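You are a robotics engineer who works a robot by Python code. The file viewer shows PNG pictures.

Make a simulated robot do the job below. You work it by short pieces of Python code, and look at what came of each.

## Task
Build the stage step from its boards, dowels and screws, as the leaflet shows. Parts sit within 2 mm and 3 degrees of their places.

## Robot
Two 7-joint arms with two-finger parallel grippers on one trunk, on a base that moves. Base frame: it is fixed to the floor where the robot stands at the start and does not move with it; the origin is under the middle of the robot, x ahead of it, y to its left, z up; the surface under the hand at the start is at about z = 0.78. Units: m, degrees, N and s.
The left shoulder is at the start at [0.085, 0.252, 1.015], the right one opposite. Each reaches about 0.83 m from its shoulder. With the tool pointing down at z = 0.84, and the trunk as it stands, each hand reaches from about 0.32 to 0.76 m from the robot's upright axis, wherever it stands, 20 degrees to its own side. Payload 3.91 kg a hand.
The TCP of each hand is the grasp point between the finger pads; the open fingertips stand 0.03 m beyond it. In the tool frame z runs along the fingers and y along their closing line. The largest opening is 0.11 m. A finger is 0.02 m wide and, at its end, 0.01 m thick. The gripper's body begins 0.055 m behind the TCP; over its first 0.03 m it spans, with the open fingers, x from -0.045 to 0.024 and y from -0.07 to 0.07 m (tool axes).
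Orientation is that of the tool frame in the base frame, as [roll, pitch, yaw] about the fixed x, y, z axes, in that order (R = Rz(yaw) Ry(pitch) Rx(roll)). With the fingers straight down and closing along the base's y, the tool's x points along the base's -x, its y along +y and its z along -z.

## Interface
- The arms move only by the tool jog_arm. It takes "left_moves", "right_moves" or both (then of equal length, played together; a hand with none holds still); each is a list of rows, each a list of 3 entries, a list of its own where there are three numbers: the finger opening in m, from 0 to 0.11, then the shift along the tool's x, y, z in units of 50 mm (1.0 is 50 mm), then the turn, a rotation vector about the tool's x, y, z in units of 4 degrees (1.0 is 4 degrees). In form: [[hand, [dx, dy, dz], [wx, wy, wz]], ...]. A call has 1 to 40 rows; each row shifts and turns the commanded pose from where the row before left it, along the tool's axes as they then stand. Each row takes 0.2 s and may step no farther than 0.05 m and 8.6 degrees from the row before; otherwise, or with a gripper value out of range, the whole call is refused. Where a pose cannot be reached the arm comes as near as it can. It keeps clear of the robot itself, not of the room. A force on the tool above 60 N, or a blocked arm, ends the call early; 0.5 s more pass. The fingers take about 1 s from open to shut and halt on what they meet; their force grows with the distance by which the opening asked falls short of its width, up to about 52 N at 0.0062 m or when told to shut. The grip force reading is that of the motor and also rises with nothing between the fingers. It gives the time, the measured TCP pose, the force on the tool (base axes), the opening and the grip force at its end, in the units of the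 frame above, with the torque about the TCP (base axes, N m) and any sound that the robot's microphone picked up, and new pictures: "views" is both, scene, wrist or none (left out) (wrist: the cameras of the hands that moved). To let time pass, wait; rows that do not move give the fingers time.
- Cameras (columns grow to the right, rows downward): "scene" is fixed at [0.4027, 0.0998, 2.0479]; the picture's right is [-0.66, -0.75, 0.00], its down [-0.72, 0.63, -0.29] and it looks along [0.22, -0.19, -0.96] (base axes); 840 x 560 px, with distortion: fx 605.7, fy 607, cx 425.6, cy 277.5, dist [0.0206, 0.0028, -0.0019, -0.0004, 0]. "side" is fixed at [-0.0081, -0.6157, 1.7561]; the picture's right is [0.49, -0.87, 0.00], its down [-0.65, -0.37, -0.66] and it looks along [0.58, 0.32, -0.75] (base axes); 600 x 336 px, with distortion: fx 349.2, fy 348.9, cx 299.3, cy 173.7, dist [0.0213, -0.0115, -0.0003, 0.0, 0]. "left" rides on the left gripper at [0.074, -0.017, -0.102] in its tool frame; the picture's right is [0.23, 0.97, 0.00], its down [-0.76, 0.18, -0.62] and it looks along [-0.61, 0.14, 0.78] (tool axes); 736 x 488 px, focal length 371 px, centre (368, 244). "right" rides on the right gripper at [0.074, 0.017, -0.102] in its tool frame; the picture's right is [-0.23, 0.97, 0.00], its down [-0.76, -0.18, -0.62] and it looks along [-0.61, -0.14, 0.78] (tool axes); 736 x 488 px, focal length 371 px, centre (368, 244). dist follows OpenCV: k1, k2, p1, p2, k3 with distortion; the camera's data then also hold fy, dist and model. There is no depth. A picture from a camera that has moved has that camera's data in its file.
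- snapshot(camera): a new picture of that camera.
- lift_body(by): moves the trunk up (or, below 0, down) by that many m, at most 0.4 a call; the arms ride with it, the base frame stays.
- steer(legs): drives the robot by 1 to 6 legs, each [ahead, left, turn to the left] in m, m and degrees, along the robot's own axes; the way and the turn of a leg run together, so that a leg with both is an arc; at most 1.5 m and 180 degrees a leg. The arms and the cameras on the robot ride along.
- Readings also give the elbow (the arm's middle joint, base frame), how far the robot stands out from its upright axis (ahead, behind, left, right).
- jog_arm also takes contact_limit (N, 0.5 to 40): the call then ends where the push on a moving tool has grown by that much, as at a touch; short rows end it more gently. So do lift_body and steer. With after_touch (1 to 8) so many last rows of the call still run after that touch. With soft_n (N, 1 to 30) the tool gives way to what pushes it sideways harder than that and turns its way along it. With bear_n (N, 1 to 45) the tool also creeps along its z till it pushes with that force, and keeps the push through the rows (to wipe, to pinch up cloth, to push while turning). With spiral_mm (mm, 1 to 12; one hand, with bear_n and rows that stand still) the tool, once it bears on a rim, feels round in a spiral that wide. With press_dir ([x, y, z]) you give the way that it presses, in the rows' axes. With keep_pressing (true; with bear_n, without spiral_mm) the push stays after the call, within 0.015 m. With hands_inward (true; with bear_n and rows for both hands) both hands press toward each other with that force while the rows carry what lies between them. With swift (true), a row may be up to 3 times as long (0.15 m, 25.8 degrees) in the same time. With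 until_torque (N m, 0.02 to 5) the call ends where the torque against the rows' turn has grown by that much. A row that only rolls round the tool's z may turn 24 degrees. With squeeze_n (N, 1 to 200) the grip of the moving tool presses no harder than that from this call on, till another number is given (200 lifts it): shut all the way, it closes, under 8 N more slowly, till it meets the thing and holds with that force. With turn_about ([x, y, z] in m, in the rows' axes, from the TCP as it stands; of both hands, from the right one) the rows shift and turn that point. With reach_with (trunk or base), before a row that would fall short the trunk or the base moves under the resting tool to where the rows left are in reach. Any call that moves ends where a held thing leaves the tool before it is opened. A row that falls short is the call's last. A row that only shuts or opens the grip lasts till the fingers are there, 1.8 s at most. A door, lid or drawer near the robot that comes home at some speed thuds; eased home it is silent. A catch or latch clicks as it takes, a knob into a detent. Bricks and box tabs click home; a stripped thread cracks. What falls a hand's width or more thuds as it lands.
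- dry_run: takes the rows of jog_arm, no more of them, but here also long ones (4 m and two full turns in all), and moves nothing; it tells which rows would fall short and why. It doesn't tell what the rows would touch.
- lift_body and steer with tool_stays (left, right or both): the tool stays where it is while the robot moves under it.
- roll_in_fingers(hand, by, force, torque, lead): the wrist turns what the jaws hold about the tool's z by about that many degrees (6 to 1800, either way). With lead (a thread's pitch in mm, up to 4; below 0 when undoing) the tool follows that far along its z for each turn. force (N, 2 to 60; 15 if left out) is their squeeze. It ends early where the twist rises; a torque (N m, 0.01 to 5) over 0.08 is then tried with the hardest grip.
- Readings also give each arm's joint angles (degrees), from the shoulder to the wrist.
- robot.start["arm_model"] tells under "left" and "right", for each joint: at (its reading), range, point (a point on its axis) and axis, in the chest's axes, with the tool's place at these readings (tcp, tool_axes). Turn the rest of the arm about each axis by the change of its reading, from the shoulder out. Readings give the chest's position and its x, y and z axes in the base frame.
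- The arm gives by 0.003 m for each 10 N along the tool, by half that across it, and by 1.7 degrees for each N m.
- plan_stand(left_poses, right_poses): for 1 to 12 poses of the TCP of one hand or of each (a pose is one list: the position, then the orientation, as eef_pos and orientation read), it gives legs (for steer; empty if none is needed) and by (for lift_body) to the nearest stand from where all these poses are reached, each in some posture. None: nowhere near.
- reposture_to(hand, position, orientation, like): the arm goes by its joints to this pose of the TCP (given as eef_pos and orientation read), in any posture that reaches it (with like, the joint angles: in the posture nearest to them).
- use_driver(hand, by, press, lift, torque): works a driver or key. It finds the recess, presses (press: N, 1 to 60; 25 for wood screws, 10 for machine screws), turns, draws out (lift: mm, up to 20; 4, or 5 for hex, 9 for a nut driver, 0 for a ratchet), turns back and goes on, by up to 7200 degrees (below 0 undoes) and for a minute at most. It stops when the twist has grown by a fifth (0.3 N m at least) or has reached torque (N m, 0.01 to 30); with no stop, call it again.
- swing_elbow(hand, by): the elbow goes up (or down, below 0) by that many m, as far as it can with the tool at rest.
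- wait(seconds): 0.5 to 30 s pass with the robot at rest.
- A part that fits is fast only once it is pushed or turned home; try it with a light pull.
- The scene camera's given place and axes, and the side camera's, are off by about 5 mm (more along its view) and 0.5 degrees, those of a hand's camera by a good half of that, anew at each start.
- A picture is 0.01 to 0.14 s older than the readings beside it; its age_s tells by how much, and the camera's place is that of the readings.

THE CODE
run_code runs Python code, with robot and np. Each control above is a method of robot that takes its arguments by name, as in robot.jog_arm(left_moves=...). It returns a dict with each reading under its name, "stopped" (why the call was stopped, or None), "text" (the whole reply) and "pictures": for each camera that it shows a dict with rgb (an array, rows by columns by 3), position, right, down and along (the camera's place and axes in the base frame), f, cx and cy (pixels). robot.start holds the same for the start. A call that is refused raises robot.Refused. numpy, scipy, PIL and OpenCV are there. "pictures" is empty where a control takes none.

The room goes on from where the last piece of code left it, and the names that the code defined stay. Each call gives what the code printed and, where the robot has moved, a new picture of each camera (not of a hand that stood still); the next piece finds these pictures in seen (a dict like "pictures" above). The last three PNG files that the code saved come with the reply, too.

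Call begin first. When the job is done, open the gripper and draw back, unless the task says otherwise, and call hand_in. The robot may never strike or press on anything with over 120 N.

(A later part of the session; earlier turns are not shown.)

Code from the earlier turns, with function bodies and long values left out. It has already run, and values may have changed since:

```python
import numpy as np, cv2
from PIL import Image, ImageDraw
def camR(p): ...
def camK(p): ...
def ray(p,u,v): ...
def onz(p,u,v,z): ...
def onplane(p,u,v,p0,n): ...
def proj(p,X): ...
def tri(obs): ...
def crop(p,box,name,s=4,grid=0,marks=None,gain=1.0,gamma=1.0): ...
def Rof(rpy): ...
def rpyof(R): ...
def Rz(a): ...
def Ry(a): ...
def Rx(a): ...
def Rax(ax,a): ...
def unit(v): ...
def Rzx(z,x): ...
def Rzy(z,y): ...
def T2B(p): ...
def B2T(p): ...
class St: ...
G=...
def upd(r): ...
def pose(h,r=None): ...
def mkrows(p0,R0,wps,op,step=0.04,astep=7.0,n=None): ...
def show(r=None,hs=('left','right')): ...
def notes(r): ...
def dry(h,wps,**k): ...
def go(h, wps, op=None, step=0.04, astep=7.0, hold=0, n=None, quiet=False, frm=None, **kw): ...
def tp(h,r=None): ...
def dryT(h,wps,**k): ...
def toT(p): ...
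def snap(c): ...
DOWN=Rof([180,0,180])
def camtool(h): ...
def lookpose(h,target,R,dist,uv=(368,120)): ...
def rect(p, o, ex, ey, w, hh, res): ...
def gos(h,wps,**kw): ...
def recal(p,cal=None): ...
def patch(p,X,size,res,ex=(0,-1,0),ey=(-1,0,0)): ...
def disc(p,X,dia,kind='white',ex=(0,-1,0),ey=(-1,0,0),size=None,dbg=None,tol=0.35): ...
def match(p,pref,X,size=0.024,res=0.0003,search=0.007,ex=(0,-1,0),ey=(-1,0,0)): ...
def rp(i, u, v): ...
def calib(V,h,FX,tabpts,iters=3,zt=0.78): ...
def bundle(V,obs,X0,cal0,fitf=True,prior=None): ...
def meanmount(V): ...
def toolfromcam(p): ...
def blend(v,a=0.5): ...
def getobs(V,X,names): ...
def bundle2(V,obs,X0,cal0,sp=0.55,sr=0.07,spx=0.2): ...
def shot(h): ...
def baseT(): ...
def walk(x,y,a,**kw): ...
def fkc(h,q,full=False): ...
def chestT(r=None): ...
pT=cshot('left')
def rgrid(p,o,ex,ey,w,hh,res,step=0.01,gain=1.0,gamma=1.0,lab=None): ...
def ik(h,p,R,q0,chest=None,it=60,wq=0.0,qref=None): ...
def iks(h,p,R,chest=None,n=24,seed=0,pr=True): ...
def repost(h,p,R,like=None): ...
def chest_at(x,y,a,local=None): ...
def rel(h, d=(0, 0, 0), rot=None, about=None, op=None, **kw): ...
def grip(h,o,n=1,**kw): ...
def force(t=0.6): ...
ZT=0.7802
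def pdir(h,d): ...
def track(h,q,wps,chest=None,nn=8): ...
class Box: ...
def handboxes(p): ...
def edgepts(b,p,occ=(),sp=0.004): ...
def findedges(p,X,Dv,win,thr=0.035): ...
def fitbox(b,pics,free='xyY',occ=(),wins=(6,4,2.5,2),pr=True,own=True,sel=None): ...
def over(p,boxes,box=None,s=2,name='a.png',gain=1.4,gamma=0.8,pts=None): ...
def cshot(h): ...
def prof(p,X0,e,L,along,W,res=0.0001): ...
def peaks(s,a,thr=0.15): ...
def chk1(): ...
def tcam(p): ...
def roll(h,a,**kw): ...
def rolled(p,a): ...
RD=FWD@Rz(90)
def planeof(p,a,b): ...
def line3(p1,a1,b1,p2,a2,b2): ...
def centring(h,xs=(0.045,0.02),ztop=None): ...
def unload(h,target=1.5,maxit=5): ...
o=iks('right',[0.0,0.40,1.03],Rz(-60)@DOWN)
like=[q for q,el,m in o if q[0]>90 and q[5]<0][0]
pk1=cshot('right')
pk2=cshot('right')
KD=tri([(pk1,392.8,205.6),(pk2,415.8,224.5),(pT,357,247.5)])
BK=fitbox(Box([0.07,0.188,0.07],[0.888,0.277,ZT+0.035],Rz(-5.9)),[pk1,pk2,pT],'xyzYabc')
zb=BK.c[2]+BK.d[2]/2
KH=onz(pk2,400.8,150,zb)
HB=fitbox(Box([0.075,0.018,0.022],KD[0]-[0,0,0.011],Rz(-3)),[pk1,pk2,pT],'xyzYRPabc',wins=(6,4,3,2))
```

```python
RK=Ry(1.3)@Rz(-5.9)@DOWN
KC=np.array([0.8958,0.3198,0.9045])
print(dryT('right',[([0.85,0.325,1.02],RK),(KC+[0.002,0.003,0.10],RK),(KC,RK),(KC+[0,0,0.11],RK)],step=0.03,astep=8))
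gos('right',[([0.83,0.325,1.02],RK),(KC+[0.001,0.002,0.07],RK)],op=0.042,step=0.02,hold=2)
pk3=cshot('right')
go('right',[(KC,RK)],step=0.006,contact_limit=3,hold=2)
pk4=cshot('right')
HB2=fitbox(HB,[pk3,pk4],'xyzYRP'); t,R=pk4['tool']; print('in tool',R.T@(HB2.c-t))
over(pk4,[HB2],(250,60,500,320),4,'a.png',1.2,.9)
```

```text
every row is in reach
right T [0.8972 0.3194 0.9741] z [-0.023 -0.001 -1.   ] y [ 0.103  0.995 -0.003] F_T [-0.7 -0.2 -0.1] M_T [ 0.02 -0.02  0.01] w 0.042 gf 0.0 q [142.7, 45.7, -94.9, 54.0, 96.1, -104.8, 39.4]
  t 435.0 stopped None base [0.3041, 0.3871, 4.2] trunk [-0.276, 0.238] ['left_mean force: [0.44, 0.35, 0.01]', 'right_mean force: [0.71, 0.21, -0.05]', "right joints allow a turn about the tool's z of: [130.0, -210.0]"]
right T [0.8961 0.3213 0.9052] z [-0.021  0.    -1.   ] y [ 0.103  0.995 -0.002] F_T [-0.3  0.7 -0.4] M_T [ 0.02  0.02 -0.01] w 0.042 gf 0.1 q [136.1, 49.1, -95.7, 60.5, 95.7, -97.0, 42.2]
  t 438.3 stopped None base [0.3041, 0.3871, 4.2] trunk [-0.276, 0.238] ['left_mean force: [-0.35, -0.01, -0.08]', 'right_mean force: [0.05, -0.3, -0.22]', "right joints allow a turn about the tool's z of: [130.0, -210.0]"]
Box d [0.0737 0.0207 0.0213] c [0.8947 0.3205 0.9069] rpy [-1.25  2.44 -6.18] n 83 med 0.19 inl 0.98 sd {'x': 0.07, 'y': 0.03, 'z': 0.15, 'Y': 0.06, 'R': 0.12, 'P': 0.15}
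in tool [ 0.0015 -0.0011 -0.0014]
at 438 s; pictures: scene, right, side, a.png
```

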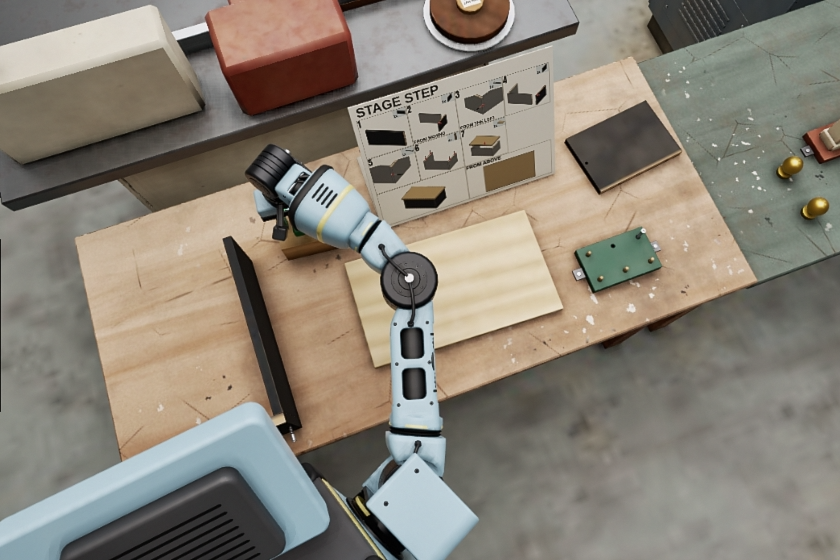

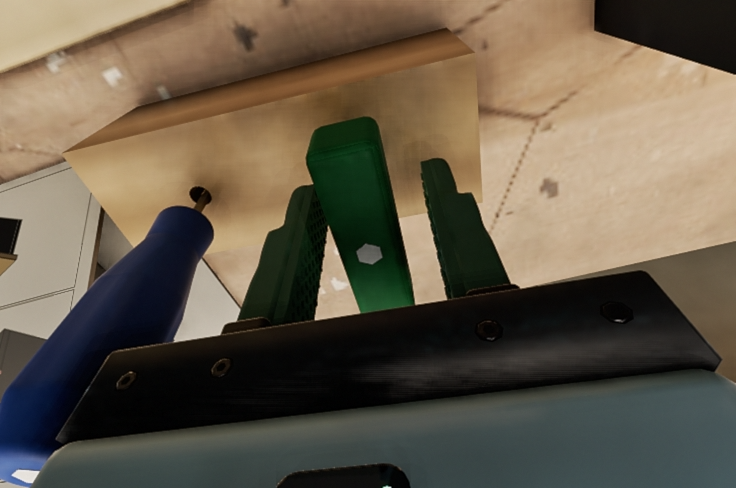

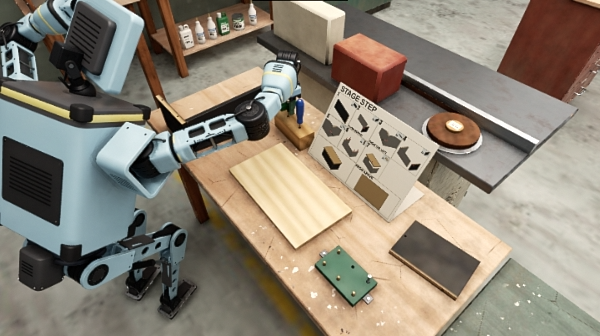

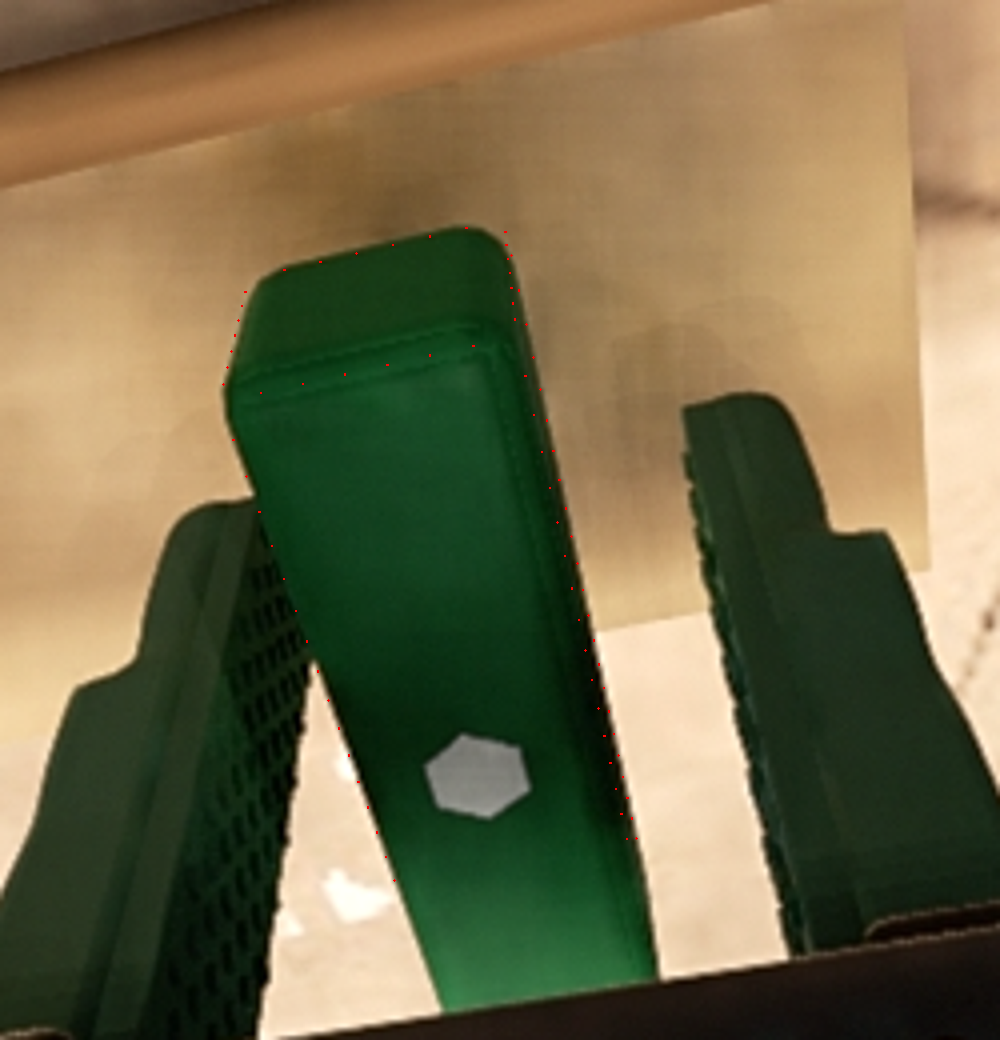

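```python
q=tcam(pk4); print(onz(q,369.3,254.2,-0.0107),onz(q,369.3,254.2,-0.012))
rel('right',[-0.0005,-0.0009,0],rot=Ry(0.7),hold=2)
grip('right',0.026,n=2)
grip('right',0.0,n=3,squeeze_n=200); force()
pkey=tp('right')
t,R=tp('right'); rel('right',-R[:,2]*0.085,step=0.005,contact_limit=6); force()
rel('right',[-0.0,0,0.03],hold=2)
pk5=cshot('right')
```

```text
[-0.0003 -0.0017 -0.0107] [ 0.0007 -0.0015 -0.012 ]
right T [0.8955 0.3207 0.9036] z [-0.031  0.002 -1.   ] y [ 0.104  0.995 -0.002] F_T [-0.5  0.5  0.5] M_T [ 0.03 -0.03  0.01] w 0.042 gf 0.1 q [136.0, 49.2, -95.6, 60.4, 96.1, -97.4, 42.0]
  t 439.1 stopped None base [0.3041, 0.3871, 4.2] trunk [-0.276, 0.238] ['left_mean force: [0.02, 0.23, 0.23]', 'right_mean force: [0.15, -0.24, -0.16]', "right joints allow a turn about the tool's z of: [130.0, -210.0]"]
right T [0.8959 0.3203 0.9053] z [-0.031  0.003 -1.   ] y [ 0.105  0.995 -0.   ] F_T [ 1.2 -0.3 -0.5] M_T [-0.02 -0.04  0.  ] w 0.0262 gf 0.0 q [136.0, 49.1, -95.6, 60.1, 96.0, -97.4, 41.9]
  t 440.3 stopped None base [0.3041, 0.3871, 4.2] trunk [-0.276, 0.238] ['left_mean force: [0.13, -0.02, -0.21]', 'right_mean force: [-0.04, -0.13, 0.13]', "right joints allow a turn about the tool's z of: [130.0, -210.0]"]
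right T [0.8959 0.3202 0.9053] z [-0.031  0.003 -1.   ] y [ 0.105  0.995 -0.   ] F_T [-0.1 -0.6  0.6] M_T [ 0.02 -0.02  0.01] w 0.0214 gf 52.1 q [136.0, 49.1, -95.6, 60.1, 96.0, -97.4, 41.9]
  t 441.3 stopped None base [0.3041, 0.3871, 4.2] trunk [-0.276, 0.238] ['left_mean force: [-0.22, 0.01, 0.08]', 'right_mean force: [0.08, -0.16, 0.14]', "right joints allow a turn about the tool's z of: [130.0, -210.0]"]
left F [ 0.3 -0.1 -0. ] M [ 0.05 -0.01  0.01] right F [ 0.1 -0.1  0.1] M [-0.01 -0.01  0.  ]
right T [0.9005 0.3188 0.9897] z [-0.031  0.003 -1.   ] y [ 0.103  0.995 -0.   ] F_T [-0.6  1.  -1.1] M_T [-0.01 -0.01 -0.01] w 0.0214 gf 52.2 q [143.8, 43.9, -95.0, 50.4, 96.4, -106.3, 37.6]
  t 445.8 stopped None base [0.3041, 0.3871, 4.2] trunk [-0.276, 0.238] ["right joints allow a turn about the tool's z of: [130.0, -210.0]"]
left F [0.2 0.2 0.2] M [ 0.01 -0.02 -0.01] right F [ 0.2  0.2 -0.8] M [ 0.01 -0.01  0.  ]
right T [0.8976 0.3198 1.0192] z [-0.03   0.003 -1.   ] y [ 0.103  0.995 -0.   ] F_T [-0.4  0.  -0.8] M_T [ 0.01 -0.04 -0.01] w 0.0214 gf 51.6 q [146.3, 41.7, -94.1, 46.4, 95.6, -109.7, 36.0]
  t 447.3 stopped None base [0.3041, 0.3871, 4.2] trunk [-0.276, 0.238] ['left_mean force: [-0.08, 0.03, 0.05]', 'right_mean force: [-0.05, -0.04, -0.28]', "right joints allow a turn about the tool's z of: [130.0, -200.0]"]
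at 447 s; pictures: scene, right, side
```

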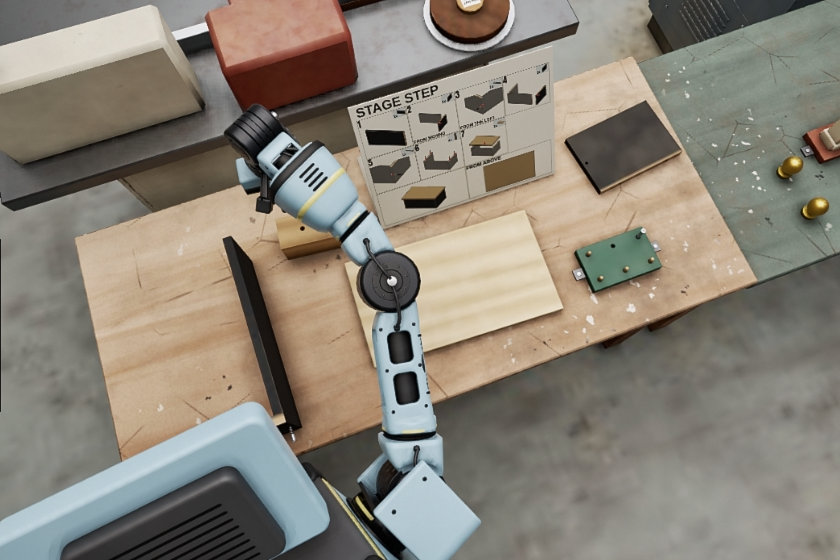

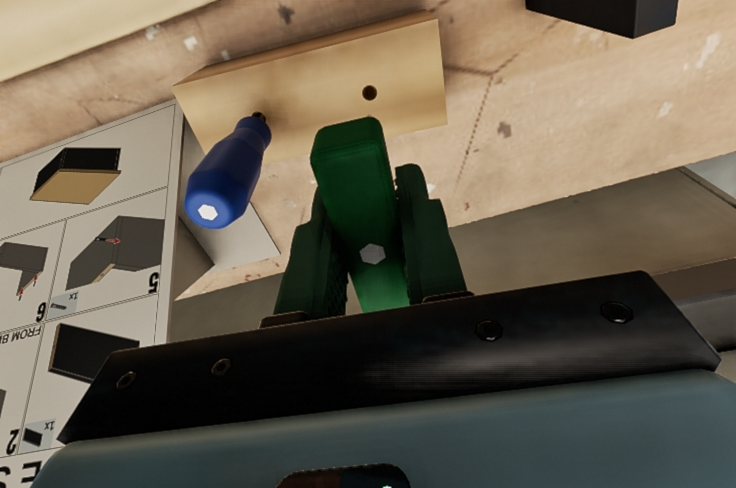

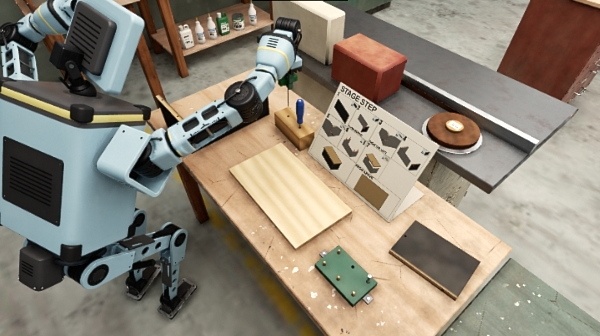

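```python
KHole=onz(pk5,369.5,92.5,0.8505); print(KHole)
gos('right',[([0.80,0.27,1.04],RK),([0.60,0.20,1.04],Rz(10)@DOWN)],step=0.03)
walk(-0.14,0.47,25)
walk(-0.14,0.47,-60)
walk(-0.14,0.88,-60)
show()
repost('right',[0.08,0.46,0.87],RD,[105,45,-95,125,140,25,15])
```

```text
[0.8937 0.3187 0.8505]
NOT RUN: right hand would fall short: row 4, 5 (row 4: joint 1, 6 at its end (1 is at the shoulder); short by 0.046 m and 4.0 degrees; another posture of the arm reaches the last pose; with reach_with the robot looks for a place from which the rows are in reach)
Traceback (most recent call last):
  File "code68", line 3, in <module>
    gos('right',[([0.80,0.27,1.04],RK),([0.60,0.20,1.04],Rz(10)@DOWN)],step=0.03)
    ~~~^^^^^^^^^^^^^^^^^^^^^^^^^^^^^^^^^^^^^^^^^^^^^^^^^^^^^^^^^^^^^^^^^^^^^^^^^^
  File "code6", line 5, in gos
    print('NOT RUN:',t); raise RuntimeError('reach')
                         ^^^^^^^^^^^^^^^^^^^^^^^^^^^
RuntimeError: reach
at 447 s; pictures: scene, side
```

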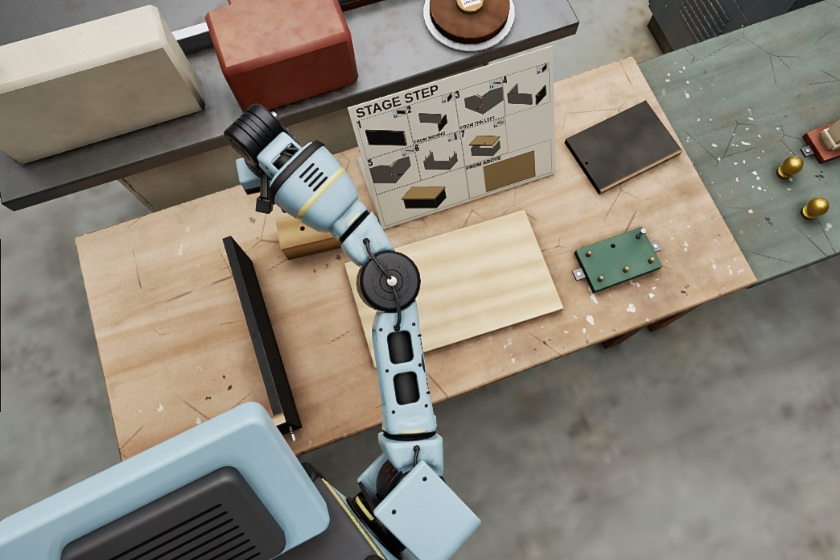

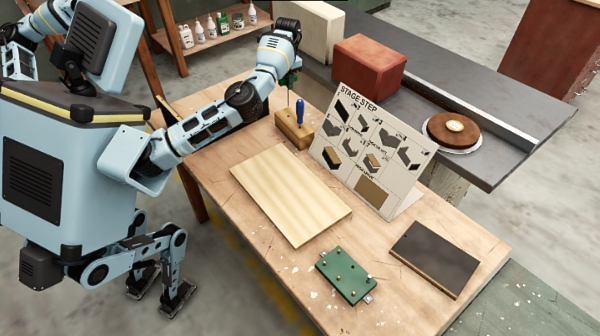

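```python
gos('right',[([0.82,0.32,1.03],RK),([0.74,0.31,1.03],Rz(5)@Ry(-25)@DOWN)],step=0.03)
walk(-0.16,0.47,25)
walk(-0.16,0.47,-60)
walk(-0.16,0.88,-60)
show()
repost('right',[0.06,0.46,0.87],RD,[105,45,-95,125,140,25,15])
```

```text
right T [0.7403 0.3103 1.0298] z [ 0.421  0.04  -0.906] y [-0.081  0.997  0.006] F_T [ 0.7 -0.4 -1.1] M_T [ 0.03 -0.01  0.01] w 0.0214 gf 51.3 q [155.9, 72.9, -90.2, 116.8, 89.0, -100.6, 62.0]
  t 449.4 stopped None base [0.3041, 0.3871, 4.2] trunk [-0.276, 0.238] ["right joints allow a turn about the tool's z of: [110.0, -230.0]"]
base [-0.1659  0.4633 25.    ] None []
base [ -0.1642   0.4743 -60.2   ] None []
base [ -0.1596   0.8808 -60.    ] None []
left T [0.2829 0.6184 1.0404] z [ 0.002  0.004 -1.   ] y [0.766 0.643 0.003] F_T [-0.7 -0.2  0.5] M_T [-0.01 -0.   -0.01] w 0.0499 gf 0.1 q [150.6, 51.1, -83.4, 108.7, 115.1, -109.2, 73.0]
right T [-0.264   0.2711  1.0294] z [ 0.074 -0.413 -0.908] y [0.986 0.167 0.005] F_T [-0.3 -0.6 -0.1] M_T [ 0.02 -0.02  0.05] w 0.0214 gf 52.3 q [155.9, 72.8, -90.2, 116.7, 89.1, -100.7, 61.9]
  t 458.5 stopped None base [0.1667, 0.8795, -81.0] trunk [-0.274, 0.241] []
right T [0.0589 0.4601 0.8688] z [ 1.    -0.     0.003] y [-0.003 -0.002  1.   ] F_T [ 0.3 -0.2 -1.4] M_T [-0.    0.04  0.  ] w 0.0214 gf 52.4 q [101.3, 48.7, -93.0, 128.1, 138.1, 21.9, 17.9]
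  t 462.5 stopped None base [0.1669, 0.8799, -81.0] trunk [-0.274, 0.241] []
at 463 s; pictures: scene, right, left, side
```

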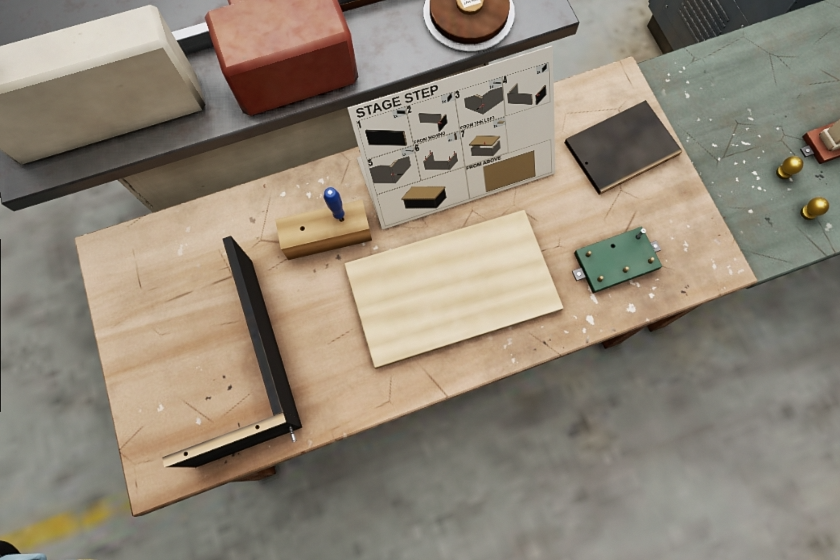

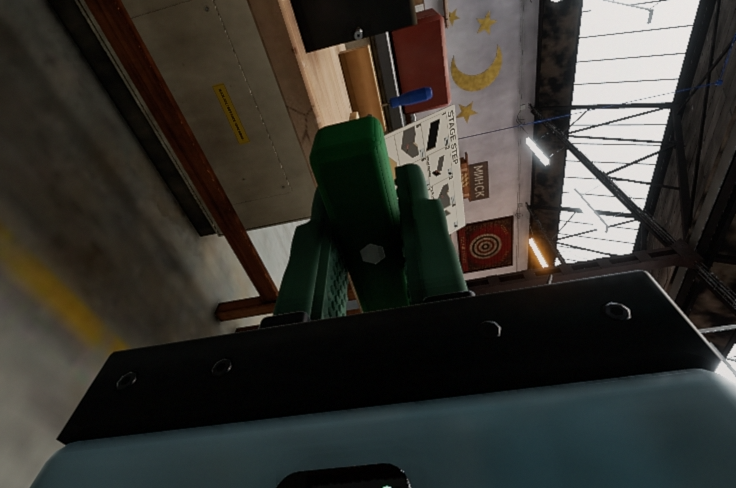

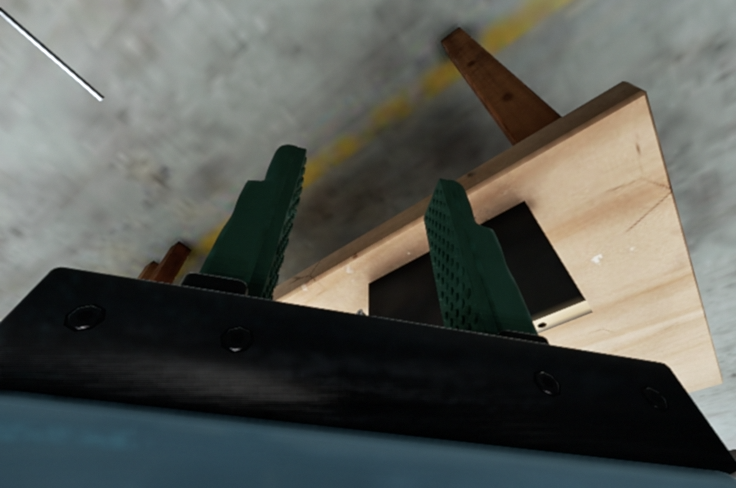

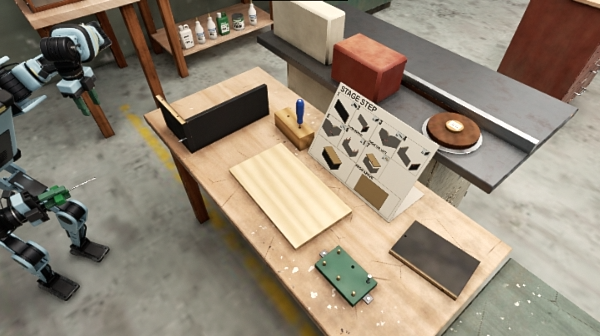

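```python
walk(0.055,0.88,-60)
gos('right',[([0.335,0.459,0.8558],RD)],step=0.02,hold=2)
Rl=Rz(-85)@DOWN
pp,_=lookpose('left',[0.44,0.46,0.856],Rl,0.215,uv=(368,100)); print(pp)
gos('left',[([0.43,0.52,1.02],Rl),(pp,Rl)],op=0.11,step=0.02,hold=3)
pl=cshot('left')
crop(pl,(150,0,560,220),'a.png',3,20,gain=1.2,gamma=0.8)
```

```text
base [  0.0566   0.8756 -60.2   ] None []
right T [0.3366 0.4571 0.8572] z [1.    0.002 0.003] y [-0.003 -0.002  1.   ] F_T [-1.1 -0.3 -0.5] M_T [ 0.01 -0.04  0.03] w 0.0214 gf 52.3 q [102.2, 37.5, -93.9, 118.7, 140.3, 23.8, 16.6]
  t 466.3 stopped None base [0.367, 0.797, -81.2] trunk [-0.275, 0.24] ['left_mean force: [0.08, -0.04, -0.08]', 'right_mean force: [0.25, -0.02, -1.04]', "right joints allow a turn about the tool's z of: [180.0, -230.0]"]
[0.445  0.4484 0.959 ]
left T [0.4445 0.4491 0.961 ] z [ 0.005  0.002 -1.   ] y [0.996 0.089 0.005] F_T [-1.4  2.2  5.6] M_T [ 0.08 -0.26  0.07] w 0.1099 gf 0.1 q [137.4, 25.5, -85.4, 84.6, 100.4, -101.2, 35.8]
  t 469.2 stopped None base [0.367, 0.797, -81.2] trunk [-0.275, 0.24] ['left_mean force: [-0.06, 1.43, 4.59]', 'right_mean force: [-0.05, 0.31, -0.42]', "left joints allow a turn about the tool's z of: [200.0, -140.0]"]
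at 469 s; pictures: scene, right, left, side, a.png
```

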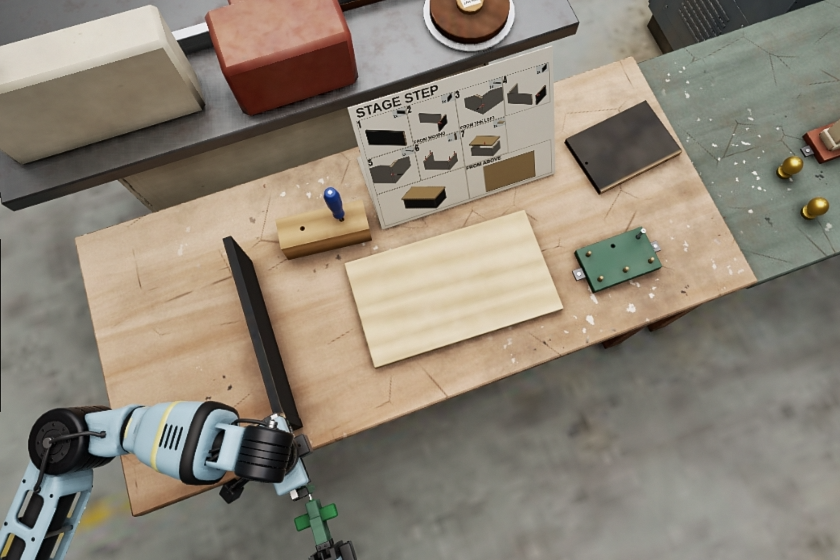

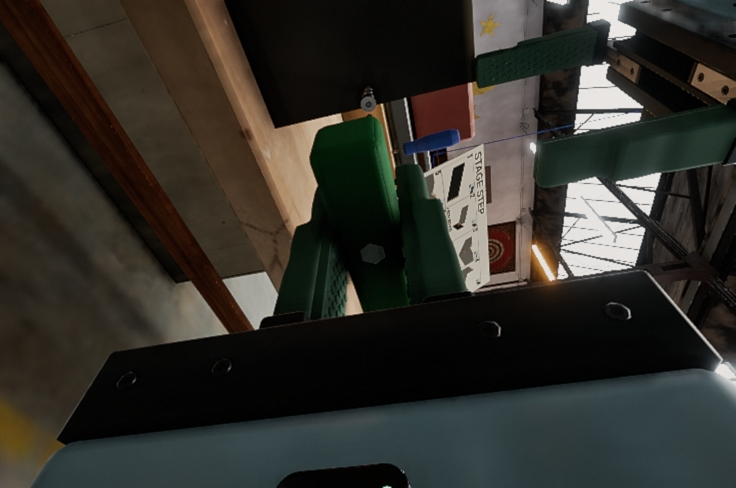

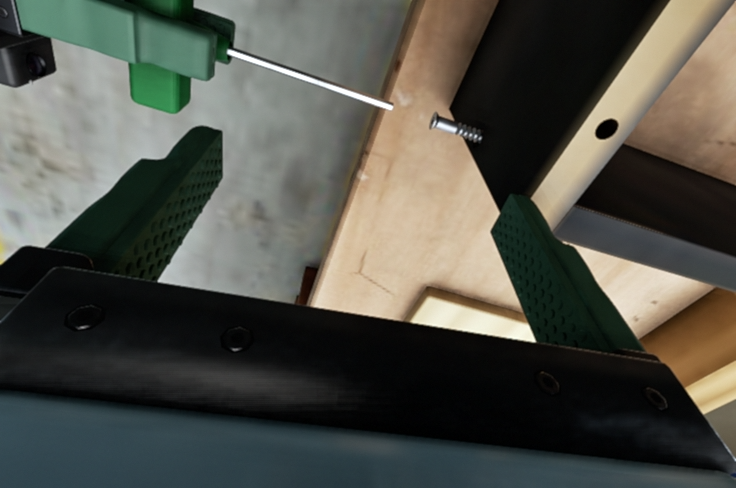

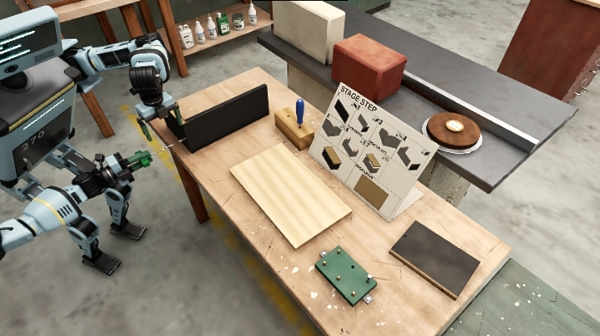

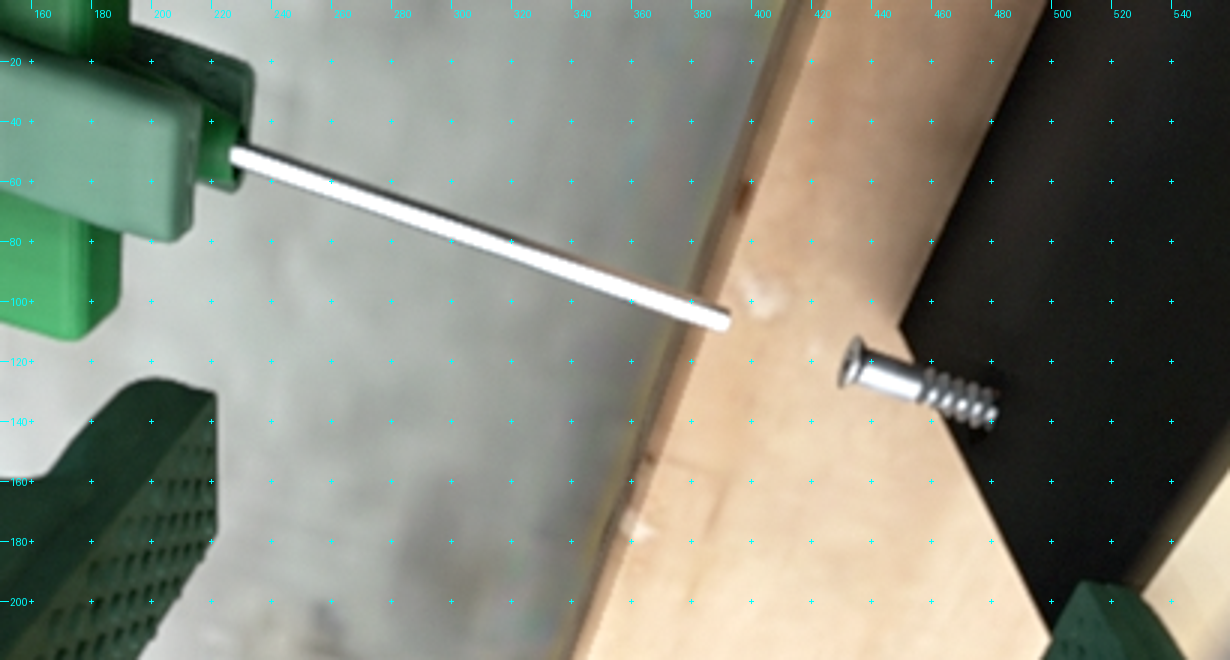

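```python
rel('left',[0,0,0.016],hold=3); force()
PL=[]
def tipview():
    p=cshot('left'); p['rt']=tp('right'); PL.append(p); return p
tipview(); roll('right',-90); tipview(); roll('right',180); tipview(); roll('right',-90); tipview()
ims=[np.array(crop(p,(200,20,500,150),None,4,10,gain=1.1)) for p in PL[:3]]
Image.fromarray(np.vstack(ims)).save('a.png')
```

```text
left T [0.4448 0.4466 0.9755] z [-0.002  0.003 -1.   ] y [ 0.996  0.087 -0.002] F_T [ 0.5 -0.   0.1] M_T [ 0.01 -0.01  0.  ] w 0.1099 gf 0.0 q [138.1, 25.1, -85.3, 83.1, 101.4, -101.6, 34.9]
  t 470.1 stopped None base [0.367, 0.797, -81.2] trunk [-0.275, 0.24] ['left_mean force: [-0.24, -0.28, 0.14]', 'right_mean force: [-0.13, -0.12, -0.64]', "left joints allow a turn about the tool's z of: [200.0, -140.0]"]
left F [0.  0.1 0.2] M [ 0.   -0.01  0.01] right F [-0.3 -0.4 -0.6] M [-0.01  0.01  0.01]
at 477 s; pictures: scene, left, side, a.png
```

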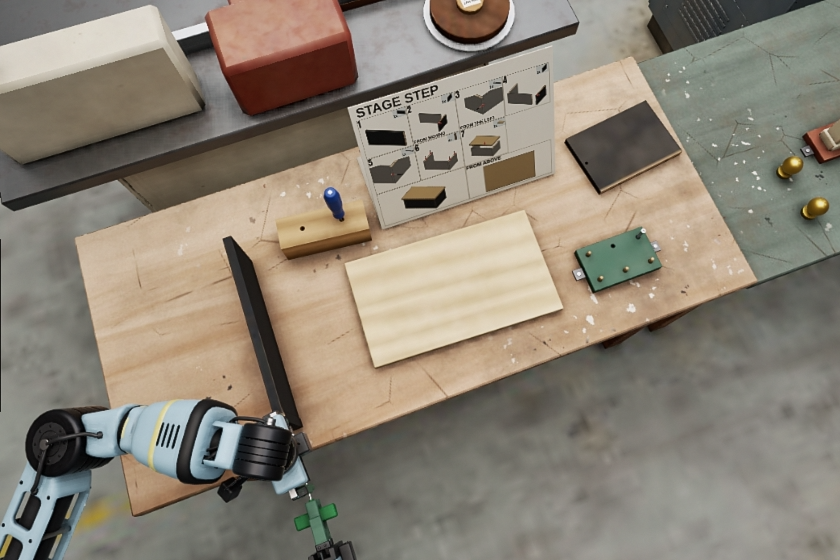

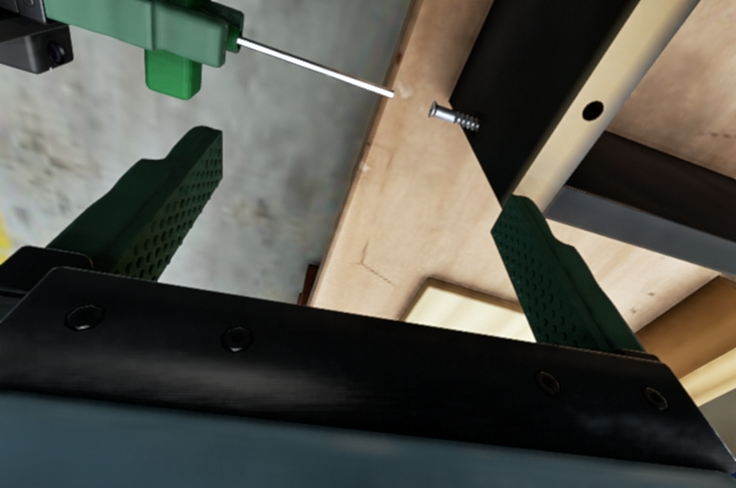

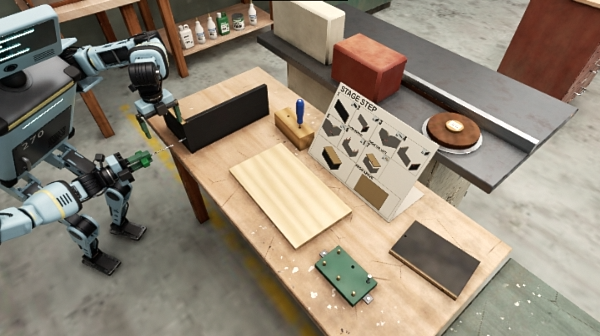

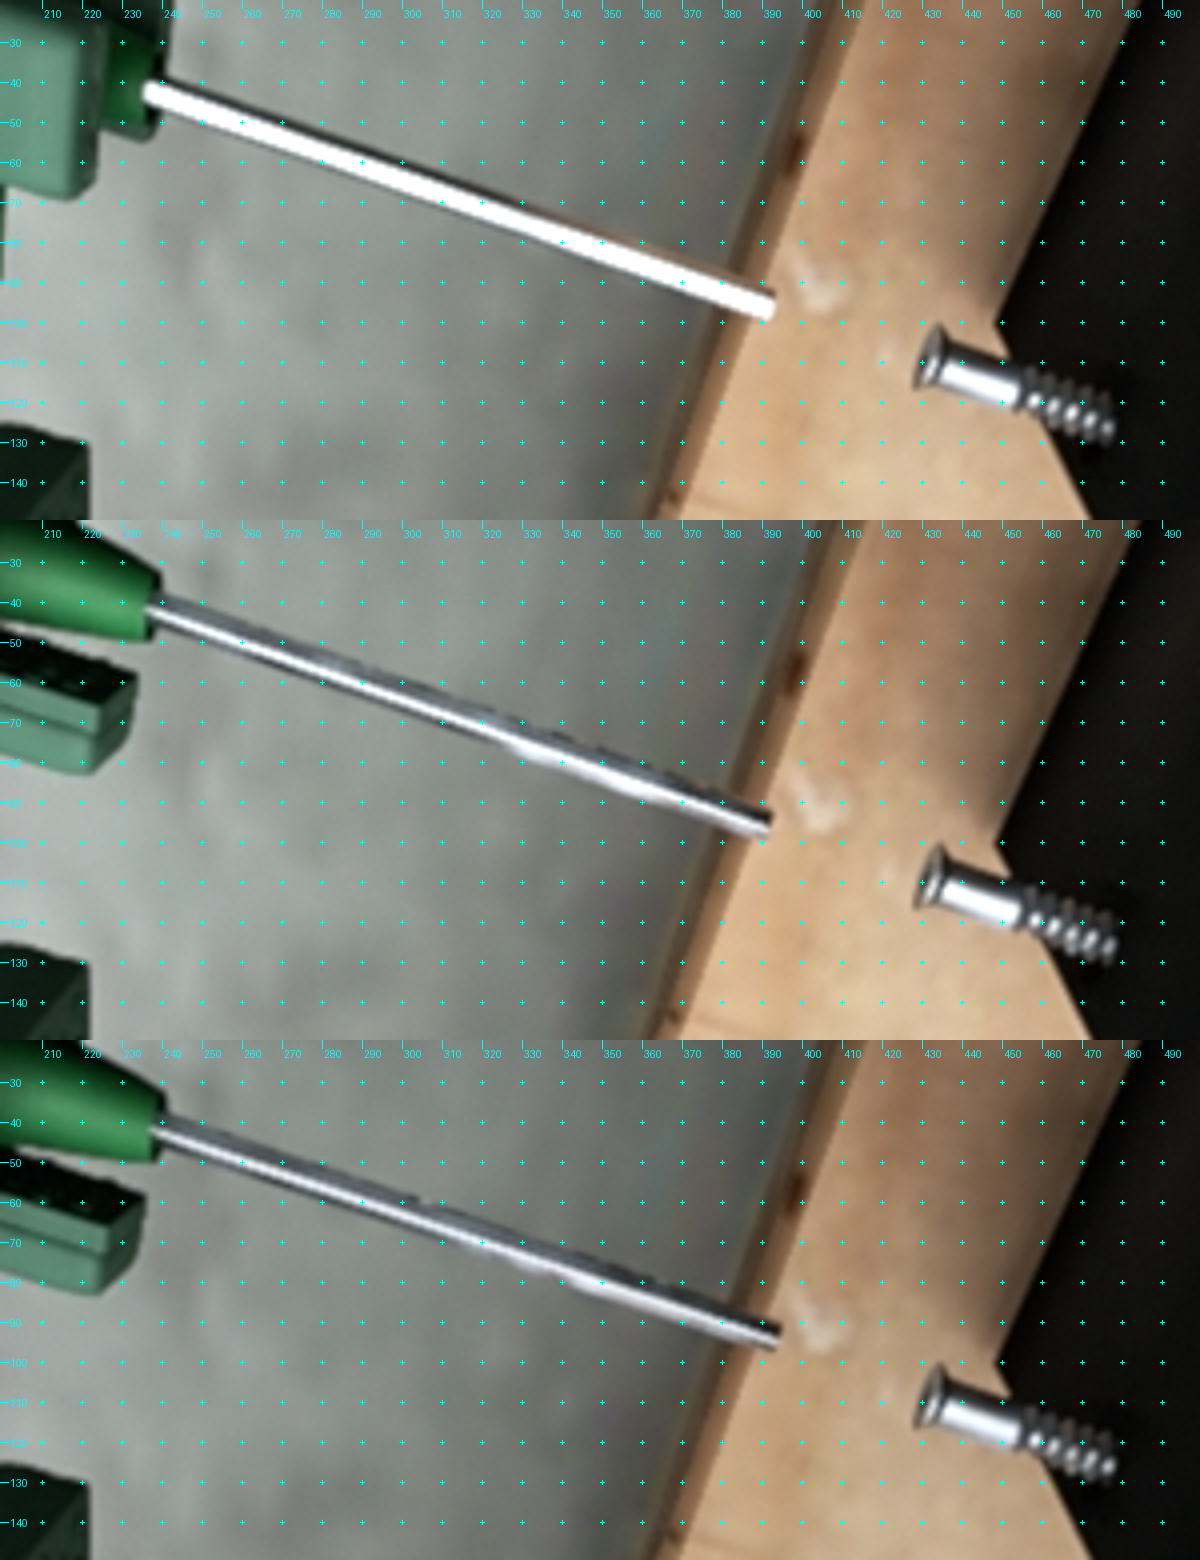

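```python
pr=cshot('right'); pl=PL[-1]
SH=tri([(pl,431.3,108.5),(pr,368.0,103.3)]); print('head',SH)
tip=onz(pl,392.5,95.5,tp('right')[0][2]); print('tip',tip,tip-tp('right')[0])
crop(pr,(340,75,400,135),'c.png',10,10,gain=1.6,gamma=0.8)
rel('right',[SH[0][0]-0.006-tip[0],0,0],step=0.004,hold=2)
pl=cshot('left'); pr=cshot('right')
crop(pl,(380,70,490,150),'a.png',9,10,gain=1.1,gamma=0.9)
crop(pr,(340,80,400,140),'b.png',12,10,gain=1.6,gamma=0.8)
print(proj(tcam(pr),[[0,0,0.124],[0,0,0.130]]))
```

```text
head (array([0.4791, 0.4586, 0.8547]), [0.0005569938080655907, 0.000556993808065653])
tip [0.4547 0.4581 0.8558] [ 0.1177 -0.0004  0.    ]
right T [0.3549 0.4577 0.8559] z [ 1.    -0.    -0.002] y [0.002 0.    1.   ] F_T [-0.3 -0.8 -1.9] M_T [-0.04  0.02  0.02] w 0.0214 gf 51.7 q [116.6, 31.4, -111.3, 115.1, 129.9, 33.7, 37.2]
  t 478.5 stopped None base [0.367, 0.797, -81.2] trunk [-0.281, 0.233] ['left_mean force: [0.23, 0.04, 0.06]', 'right_mean force: [-0.36, -0.21, -1.05]', "right joints allow a turn about the tool's z of: [190.0, -240.0]"]
[[371.0626 113.3125]
 [370.9898 110.0216]]
at 479 s; pictures: scene, right, side, c.png, a.png, b.png
```

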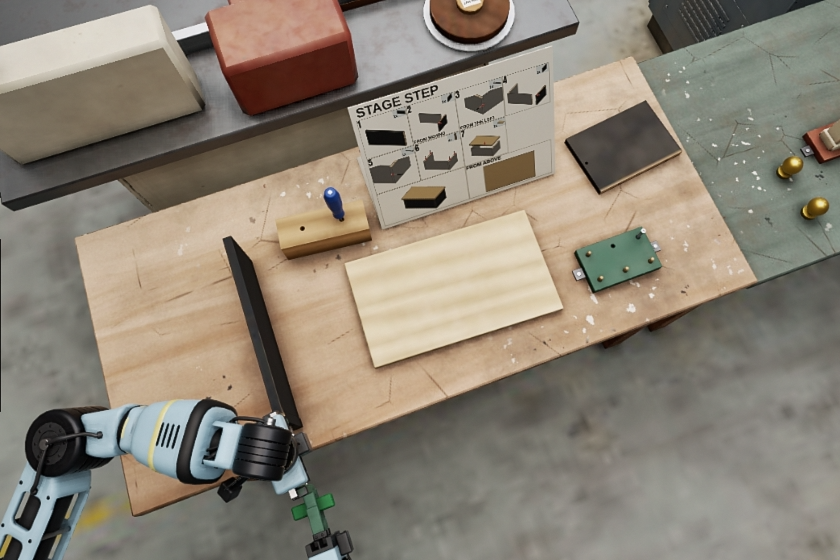

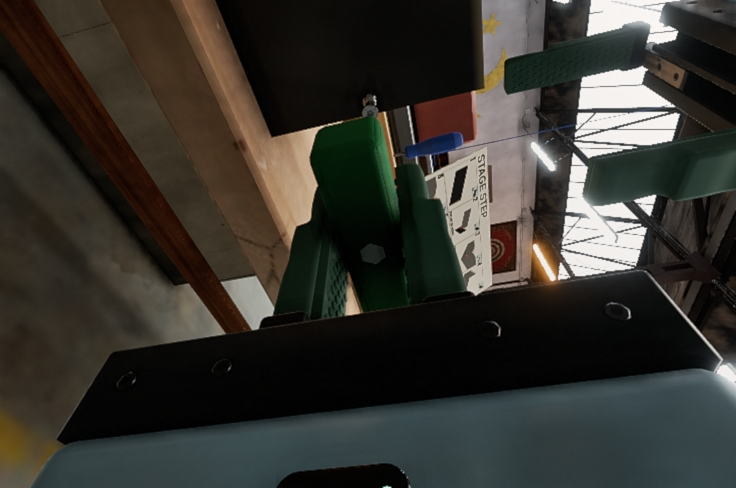

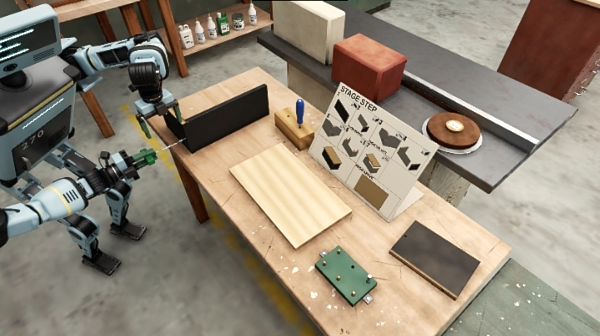

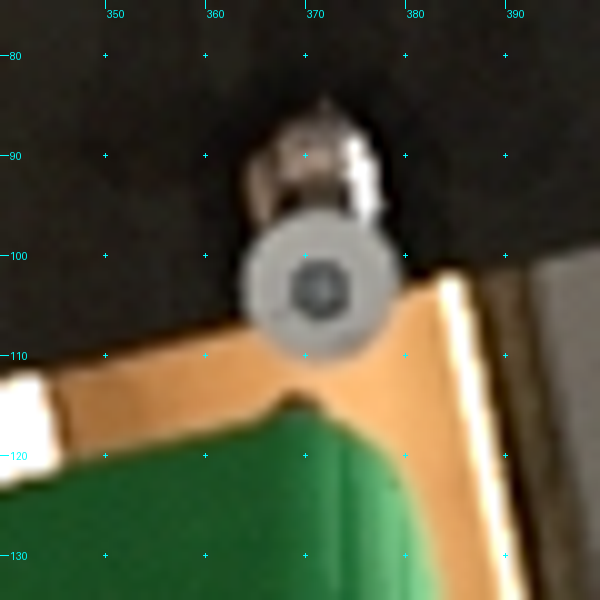

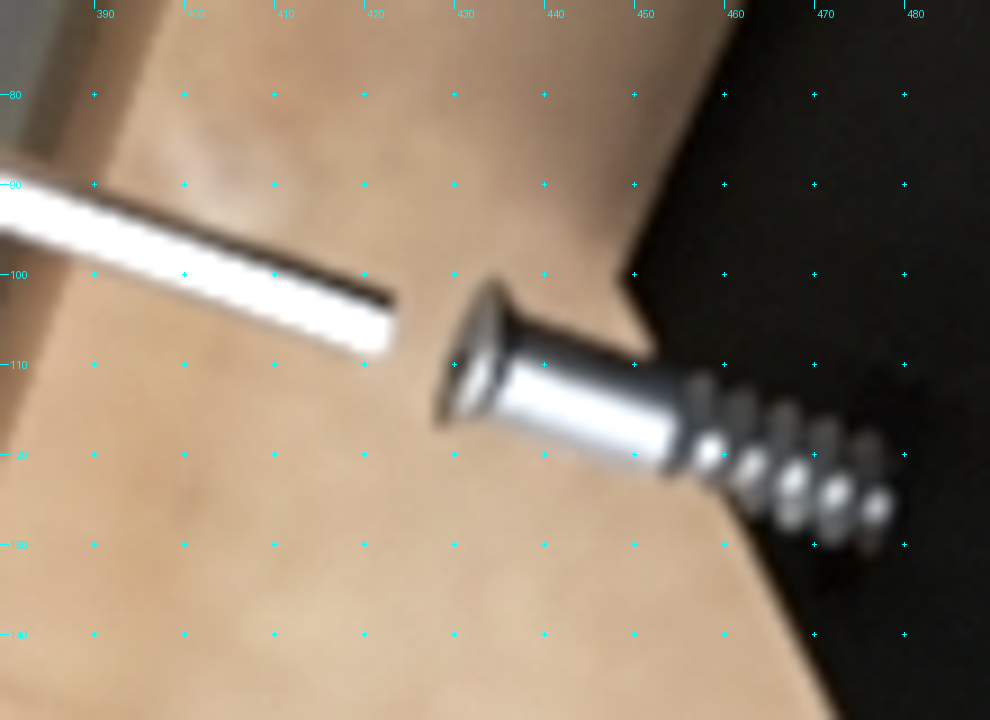

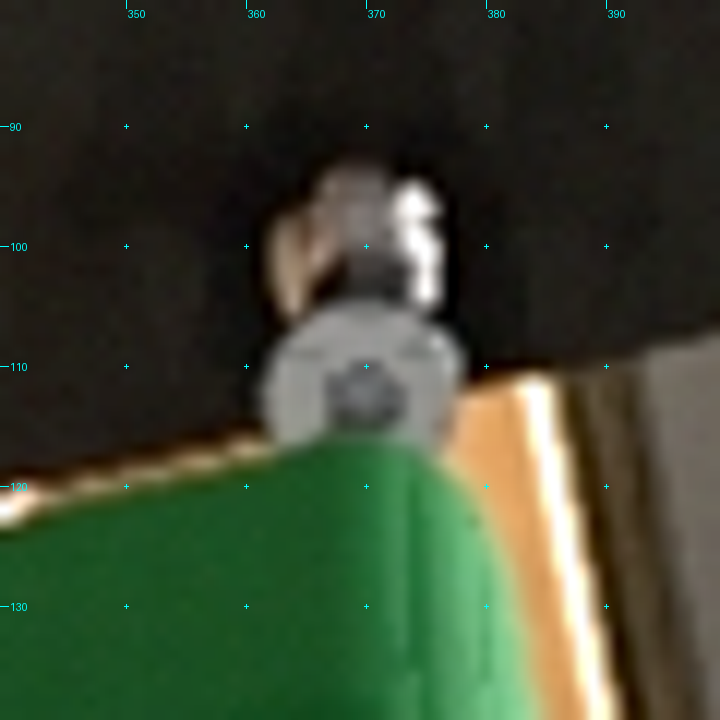

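```python
def hold_front(h,x,y,R=DOWN,press=22,z=0.889):
    go(h,[([x,y,z],R)],step=0.008,contact_limit=3,hold=2)
    assert not G.last['stopped']
    for it in range(3):
        p=cshot(h); t,Rt=p['tool']; q=tcam(p); zt=t[2]-(ZT+0.1505)
        s,a=prof(q,[0.04,0,zt],[0,1,0],0.03,[1,0,0],0.006); pk=peaks(s,a,3.0)
        sg=1 if h=='left' else -1
        e=max([k for k in pk if k[0]*sg>0.003],key=lambda k:k[1])[0]; off=e-sg*0.0085; print('edge',e,'off',off,pk)
        if abs(off)<0.0005: break
        rel(h,Rt[:,1]*off*0.8,hold=2,quiet=True)
    grip(h,0.023,n=2); grip(h,0.0,n=3,squeeze_n=200); force()
    grip(h,0.0,n=8,bear_n=press,keep_pressing=True); force()
gos('left',[([0.45,0.46,1.01],Rl),([0.54,0.46,1.0],Rz(-45)@DOWN),([0.59,0.4587,0.985],DOWN)],op=0.05,step=0.02,hold=2)
hold_front('left',0.59,0.4587)
pl=cshot('left'); pr=cshot('right')
crop(pl,(340,0,600,200),'a.png',4,20,gain=1.5,gamma=0.8)
crop(pr,(340,80,400,140),'b.png',12,10,gain=1.6,gamma=0.8)
```

```text
left T [0.5901 0.4608 0.9843] z [-0.002  0.002 -1.   ] y [0.    1.    0.002] F_T [0.4 0.  0. ] M_T [ 0.01 -0.03  0.01] w 0.0499 gf 0.0 q [142.1, 32.8, -94.9, 68.5, 102.3, -99.9, 96.2]
  t 482.6 stopped None base [0.367, 0.797, -81.2] trunk [-0.281, 0.233] ['left_mean force: [0.02, -0.04, -0.15]', 'right_mean force: [-0.02, 0.11, -0.53]', "left joints allow a turn about the tool's z of: [270.0, -80.0]"]
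left T [0.5888 0.458  0.8886] z [-0.002  0.    -1.   ] y [-0.  1.  0.] F_T [ 1.  -0.3 -0.9] M_T [-0.03 -0.   -0.01] w 0.0499 gf 0.1 q [133.1, 35.0, -96.5, 73.7, 97.5, -90.8, 98.4]
  t 487.1 stopped None base [0.367, 0.797, -81.2] trunk [-0.287, 0.227] ['left_mean force: [0.08, 0.38, 0.58]', 'right_mean force: [0.01, 0.2, -0.95]', "left joints allow a turn about the tool's z of: [270.0, -70.0]"]
edge 0.0096 off 0.0010999999999999985 [(-0.0147, 29.26), (-0.0076, 11.34), (-0.0067, 4.05), (0.0096, 34.0)]
edge 0.0092 off 0.0006999999999999992 [(-0.0083, 10.97), (-0.0074, 3.89), (0.0092, 26.61), (0.0104, 6.31)]
edge 0.0076 off -0.0009000000000000006 [(-0.0097, 10.96), (-0.0088, 3.83), (0.0076, 11.98), (0.0096, 6.86)]
left T [0.5891 0.4591 0.889 ] z [-0.004 -0.009 -1.   ] y [ 0.002  1.    -0.009] F_T [0.1 0.4 0.2] M_T [-0.01 -0.05 -0.03] w 0.0229 gf 0.0 q [133.0, 35.6, -96.3, 74.5, 97.4, -90.4, 98.7]
  t 489.9 stopped None base [0.367, 0.797, -81.2] trunk [-0.287, 0.227] ['left_mean force: [-0.23, -0.1, -0.12]', 'right_mean force: [-0.02, 0.02, -0.98]', "left joints allow a turn about the tool's z of: [270.0, -70.0]"]
left T [0.5892 0.4592 0.889 ] z [-0.003 -0.003 -1.   ] y [-0.     1.    -0.003] F_T [ 0.5 -0.1  0.5] M_T [0.09 0.   0.03] w 0.0179 gf 51.9 q [133.0, 35.5, -96.4, 74.4, 97.5, -90.6, 98.7]
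  t 490.9 stopped None base [0.367, 0.797, -81.2] trunk [-0.287, 0.227] ['left_mean force: [0.2, 0.46, 0.45]', 'right_mean force: [-0.27, -0.15, -0.61]', "left joints allow a turn about the tool's z of: [270.0, -70.0]"]
left F [-0.1  0.7 -0. ] M [ 0.11 -0.01  0.03] right F [ 0.1  0.  -0.7] M [0.03 0.01 0.  ]
left T [0.5883 0.4581 0.8892] z [-0.003 -0.007 -1.   ] y [-0.     1.    -0.007] F_T [ 1.9  0.6 20.8] M_T [0.36 0.1  0.  ] w 0.0179 gf 51.9 q [132.7, 35.5, -96.0, 74.2, 97.2, -90.6, 98.5]
  t 493.3 stopped None base [0.367, 0.797, -81.2] trunk [-0.287, 0.227] ['left_mean force: [2.2, 0.52, 17.94]', 'left_still pressing with: 22', 'right_mean force: [-0.04, 0.0, -0.55]', "left joints allow a turn about the tool's z of: [270.0, -70.0]"]
left F [ 2.9  1.  21. ] M [ 0.31  0.06 -0.03] right F [-0.1 -0.1 -0.6] M [ 0.04 -0.01 -0.03]
at 494 s; pictures: scene, left, side, a.png, b.png
```

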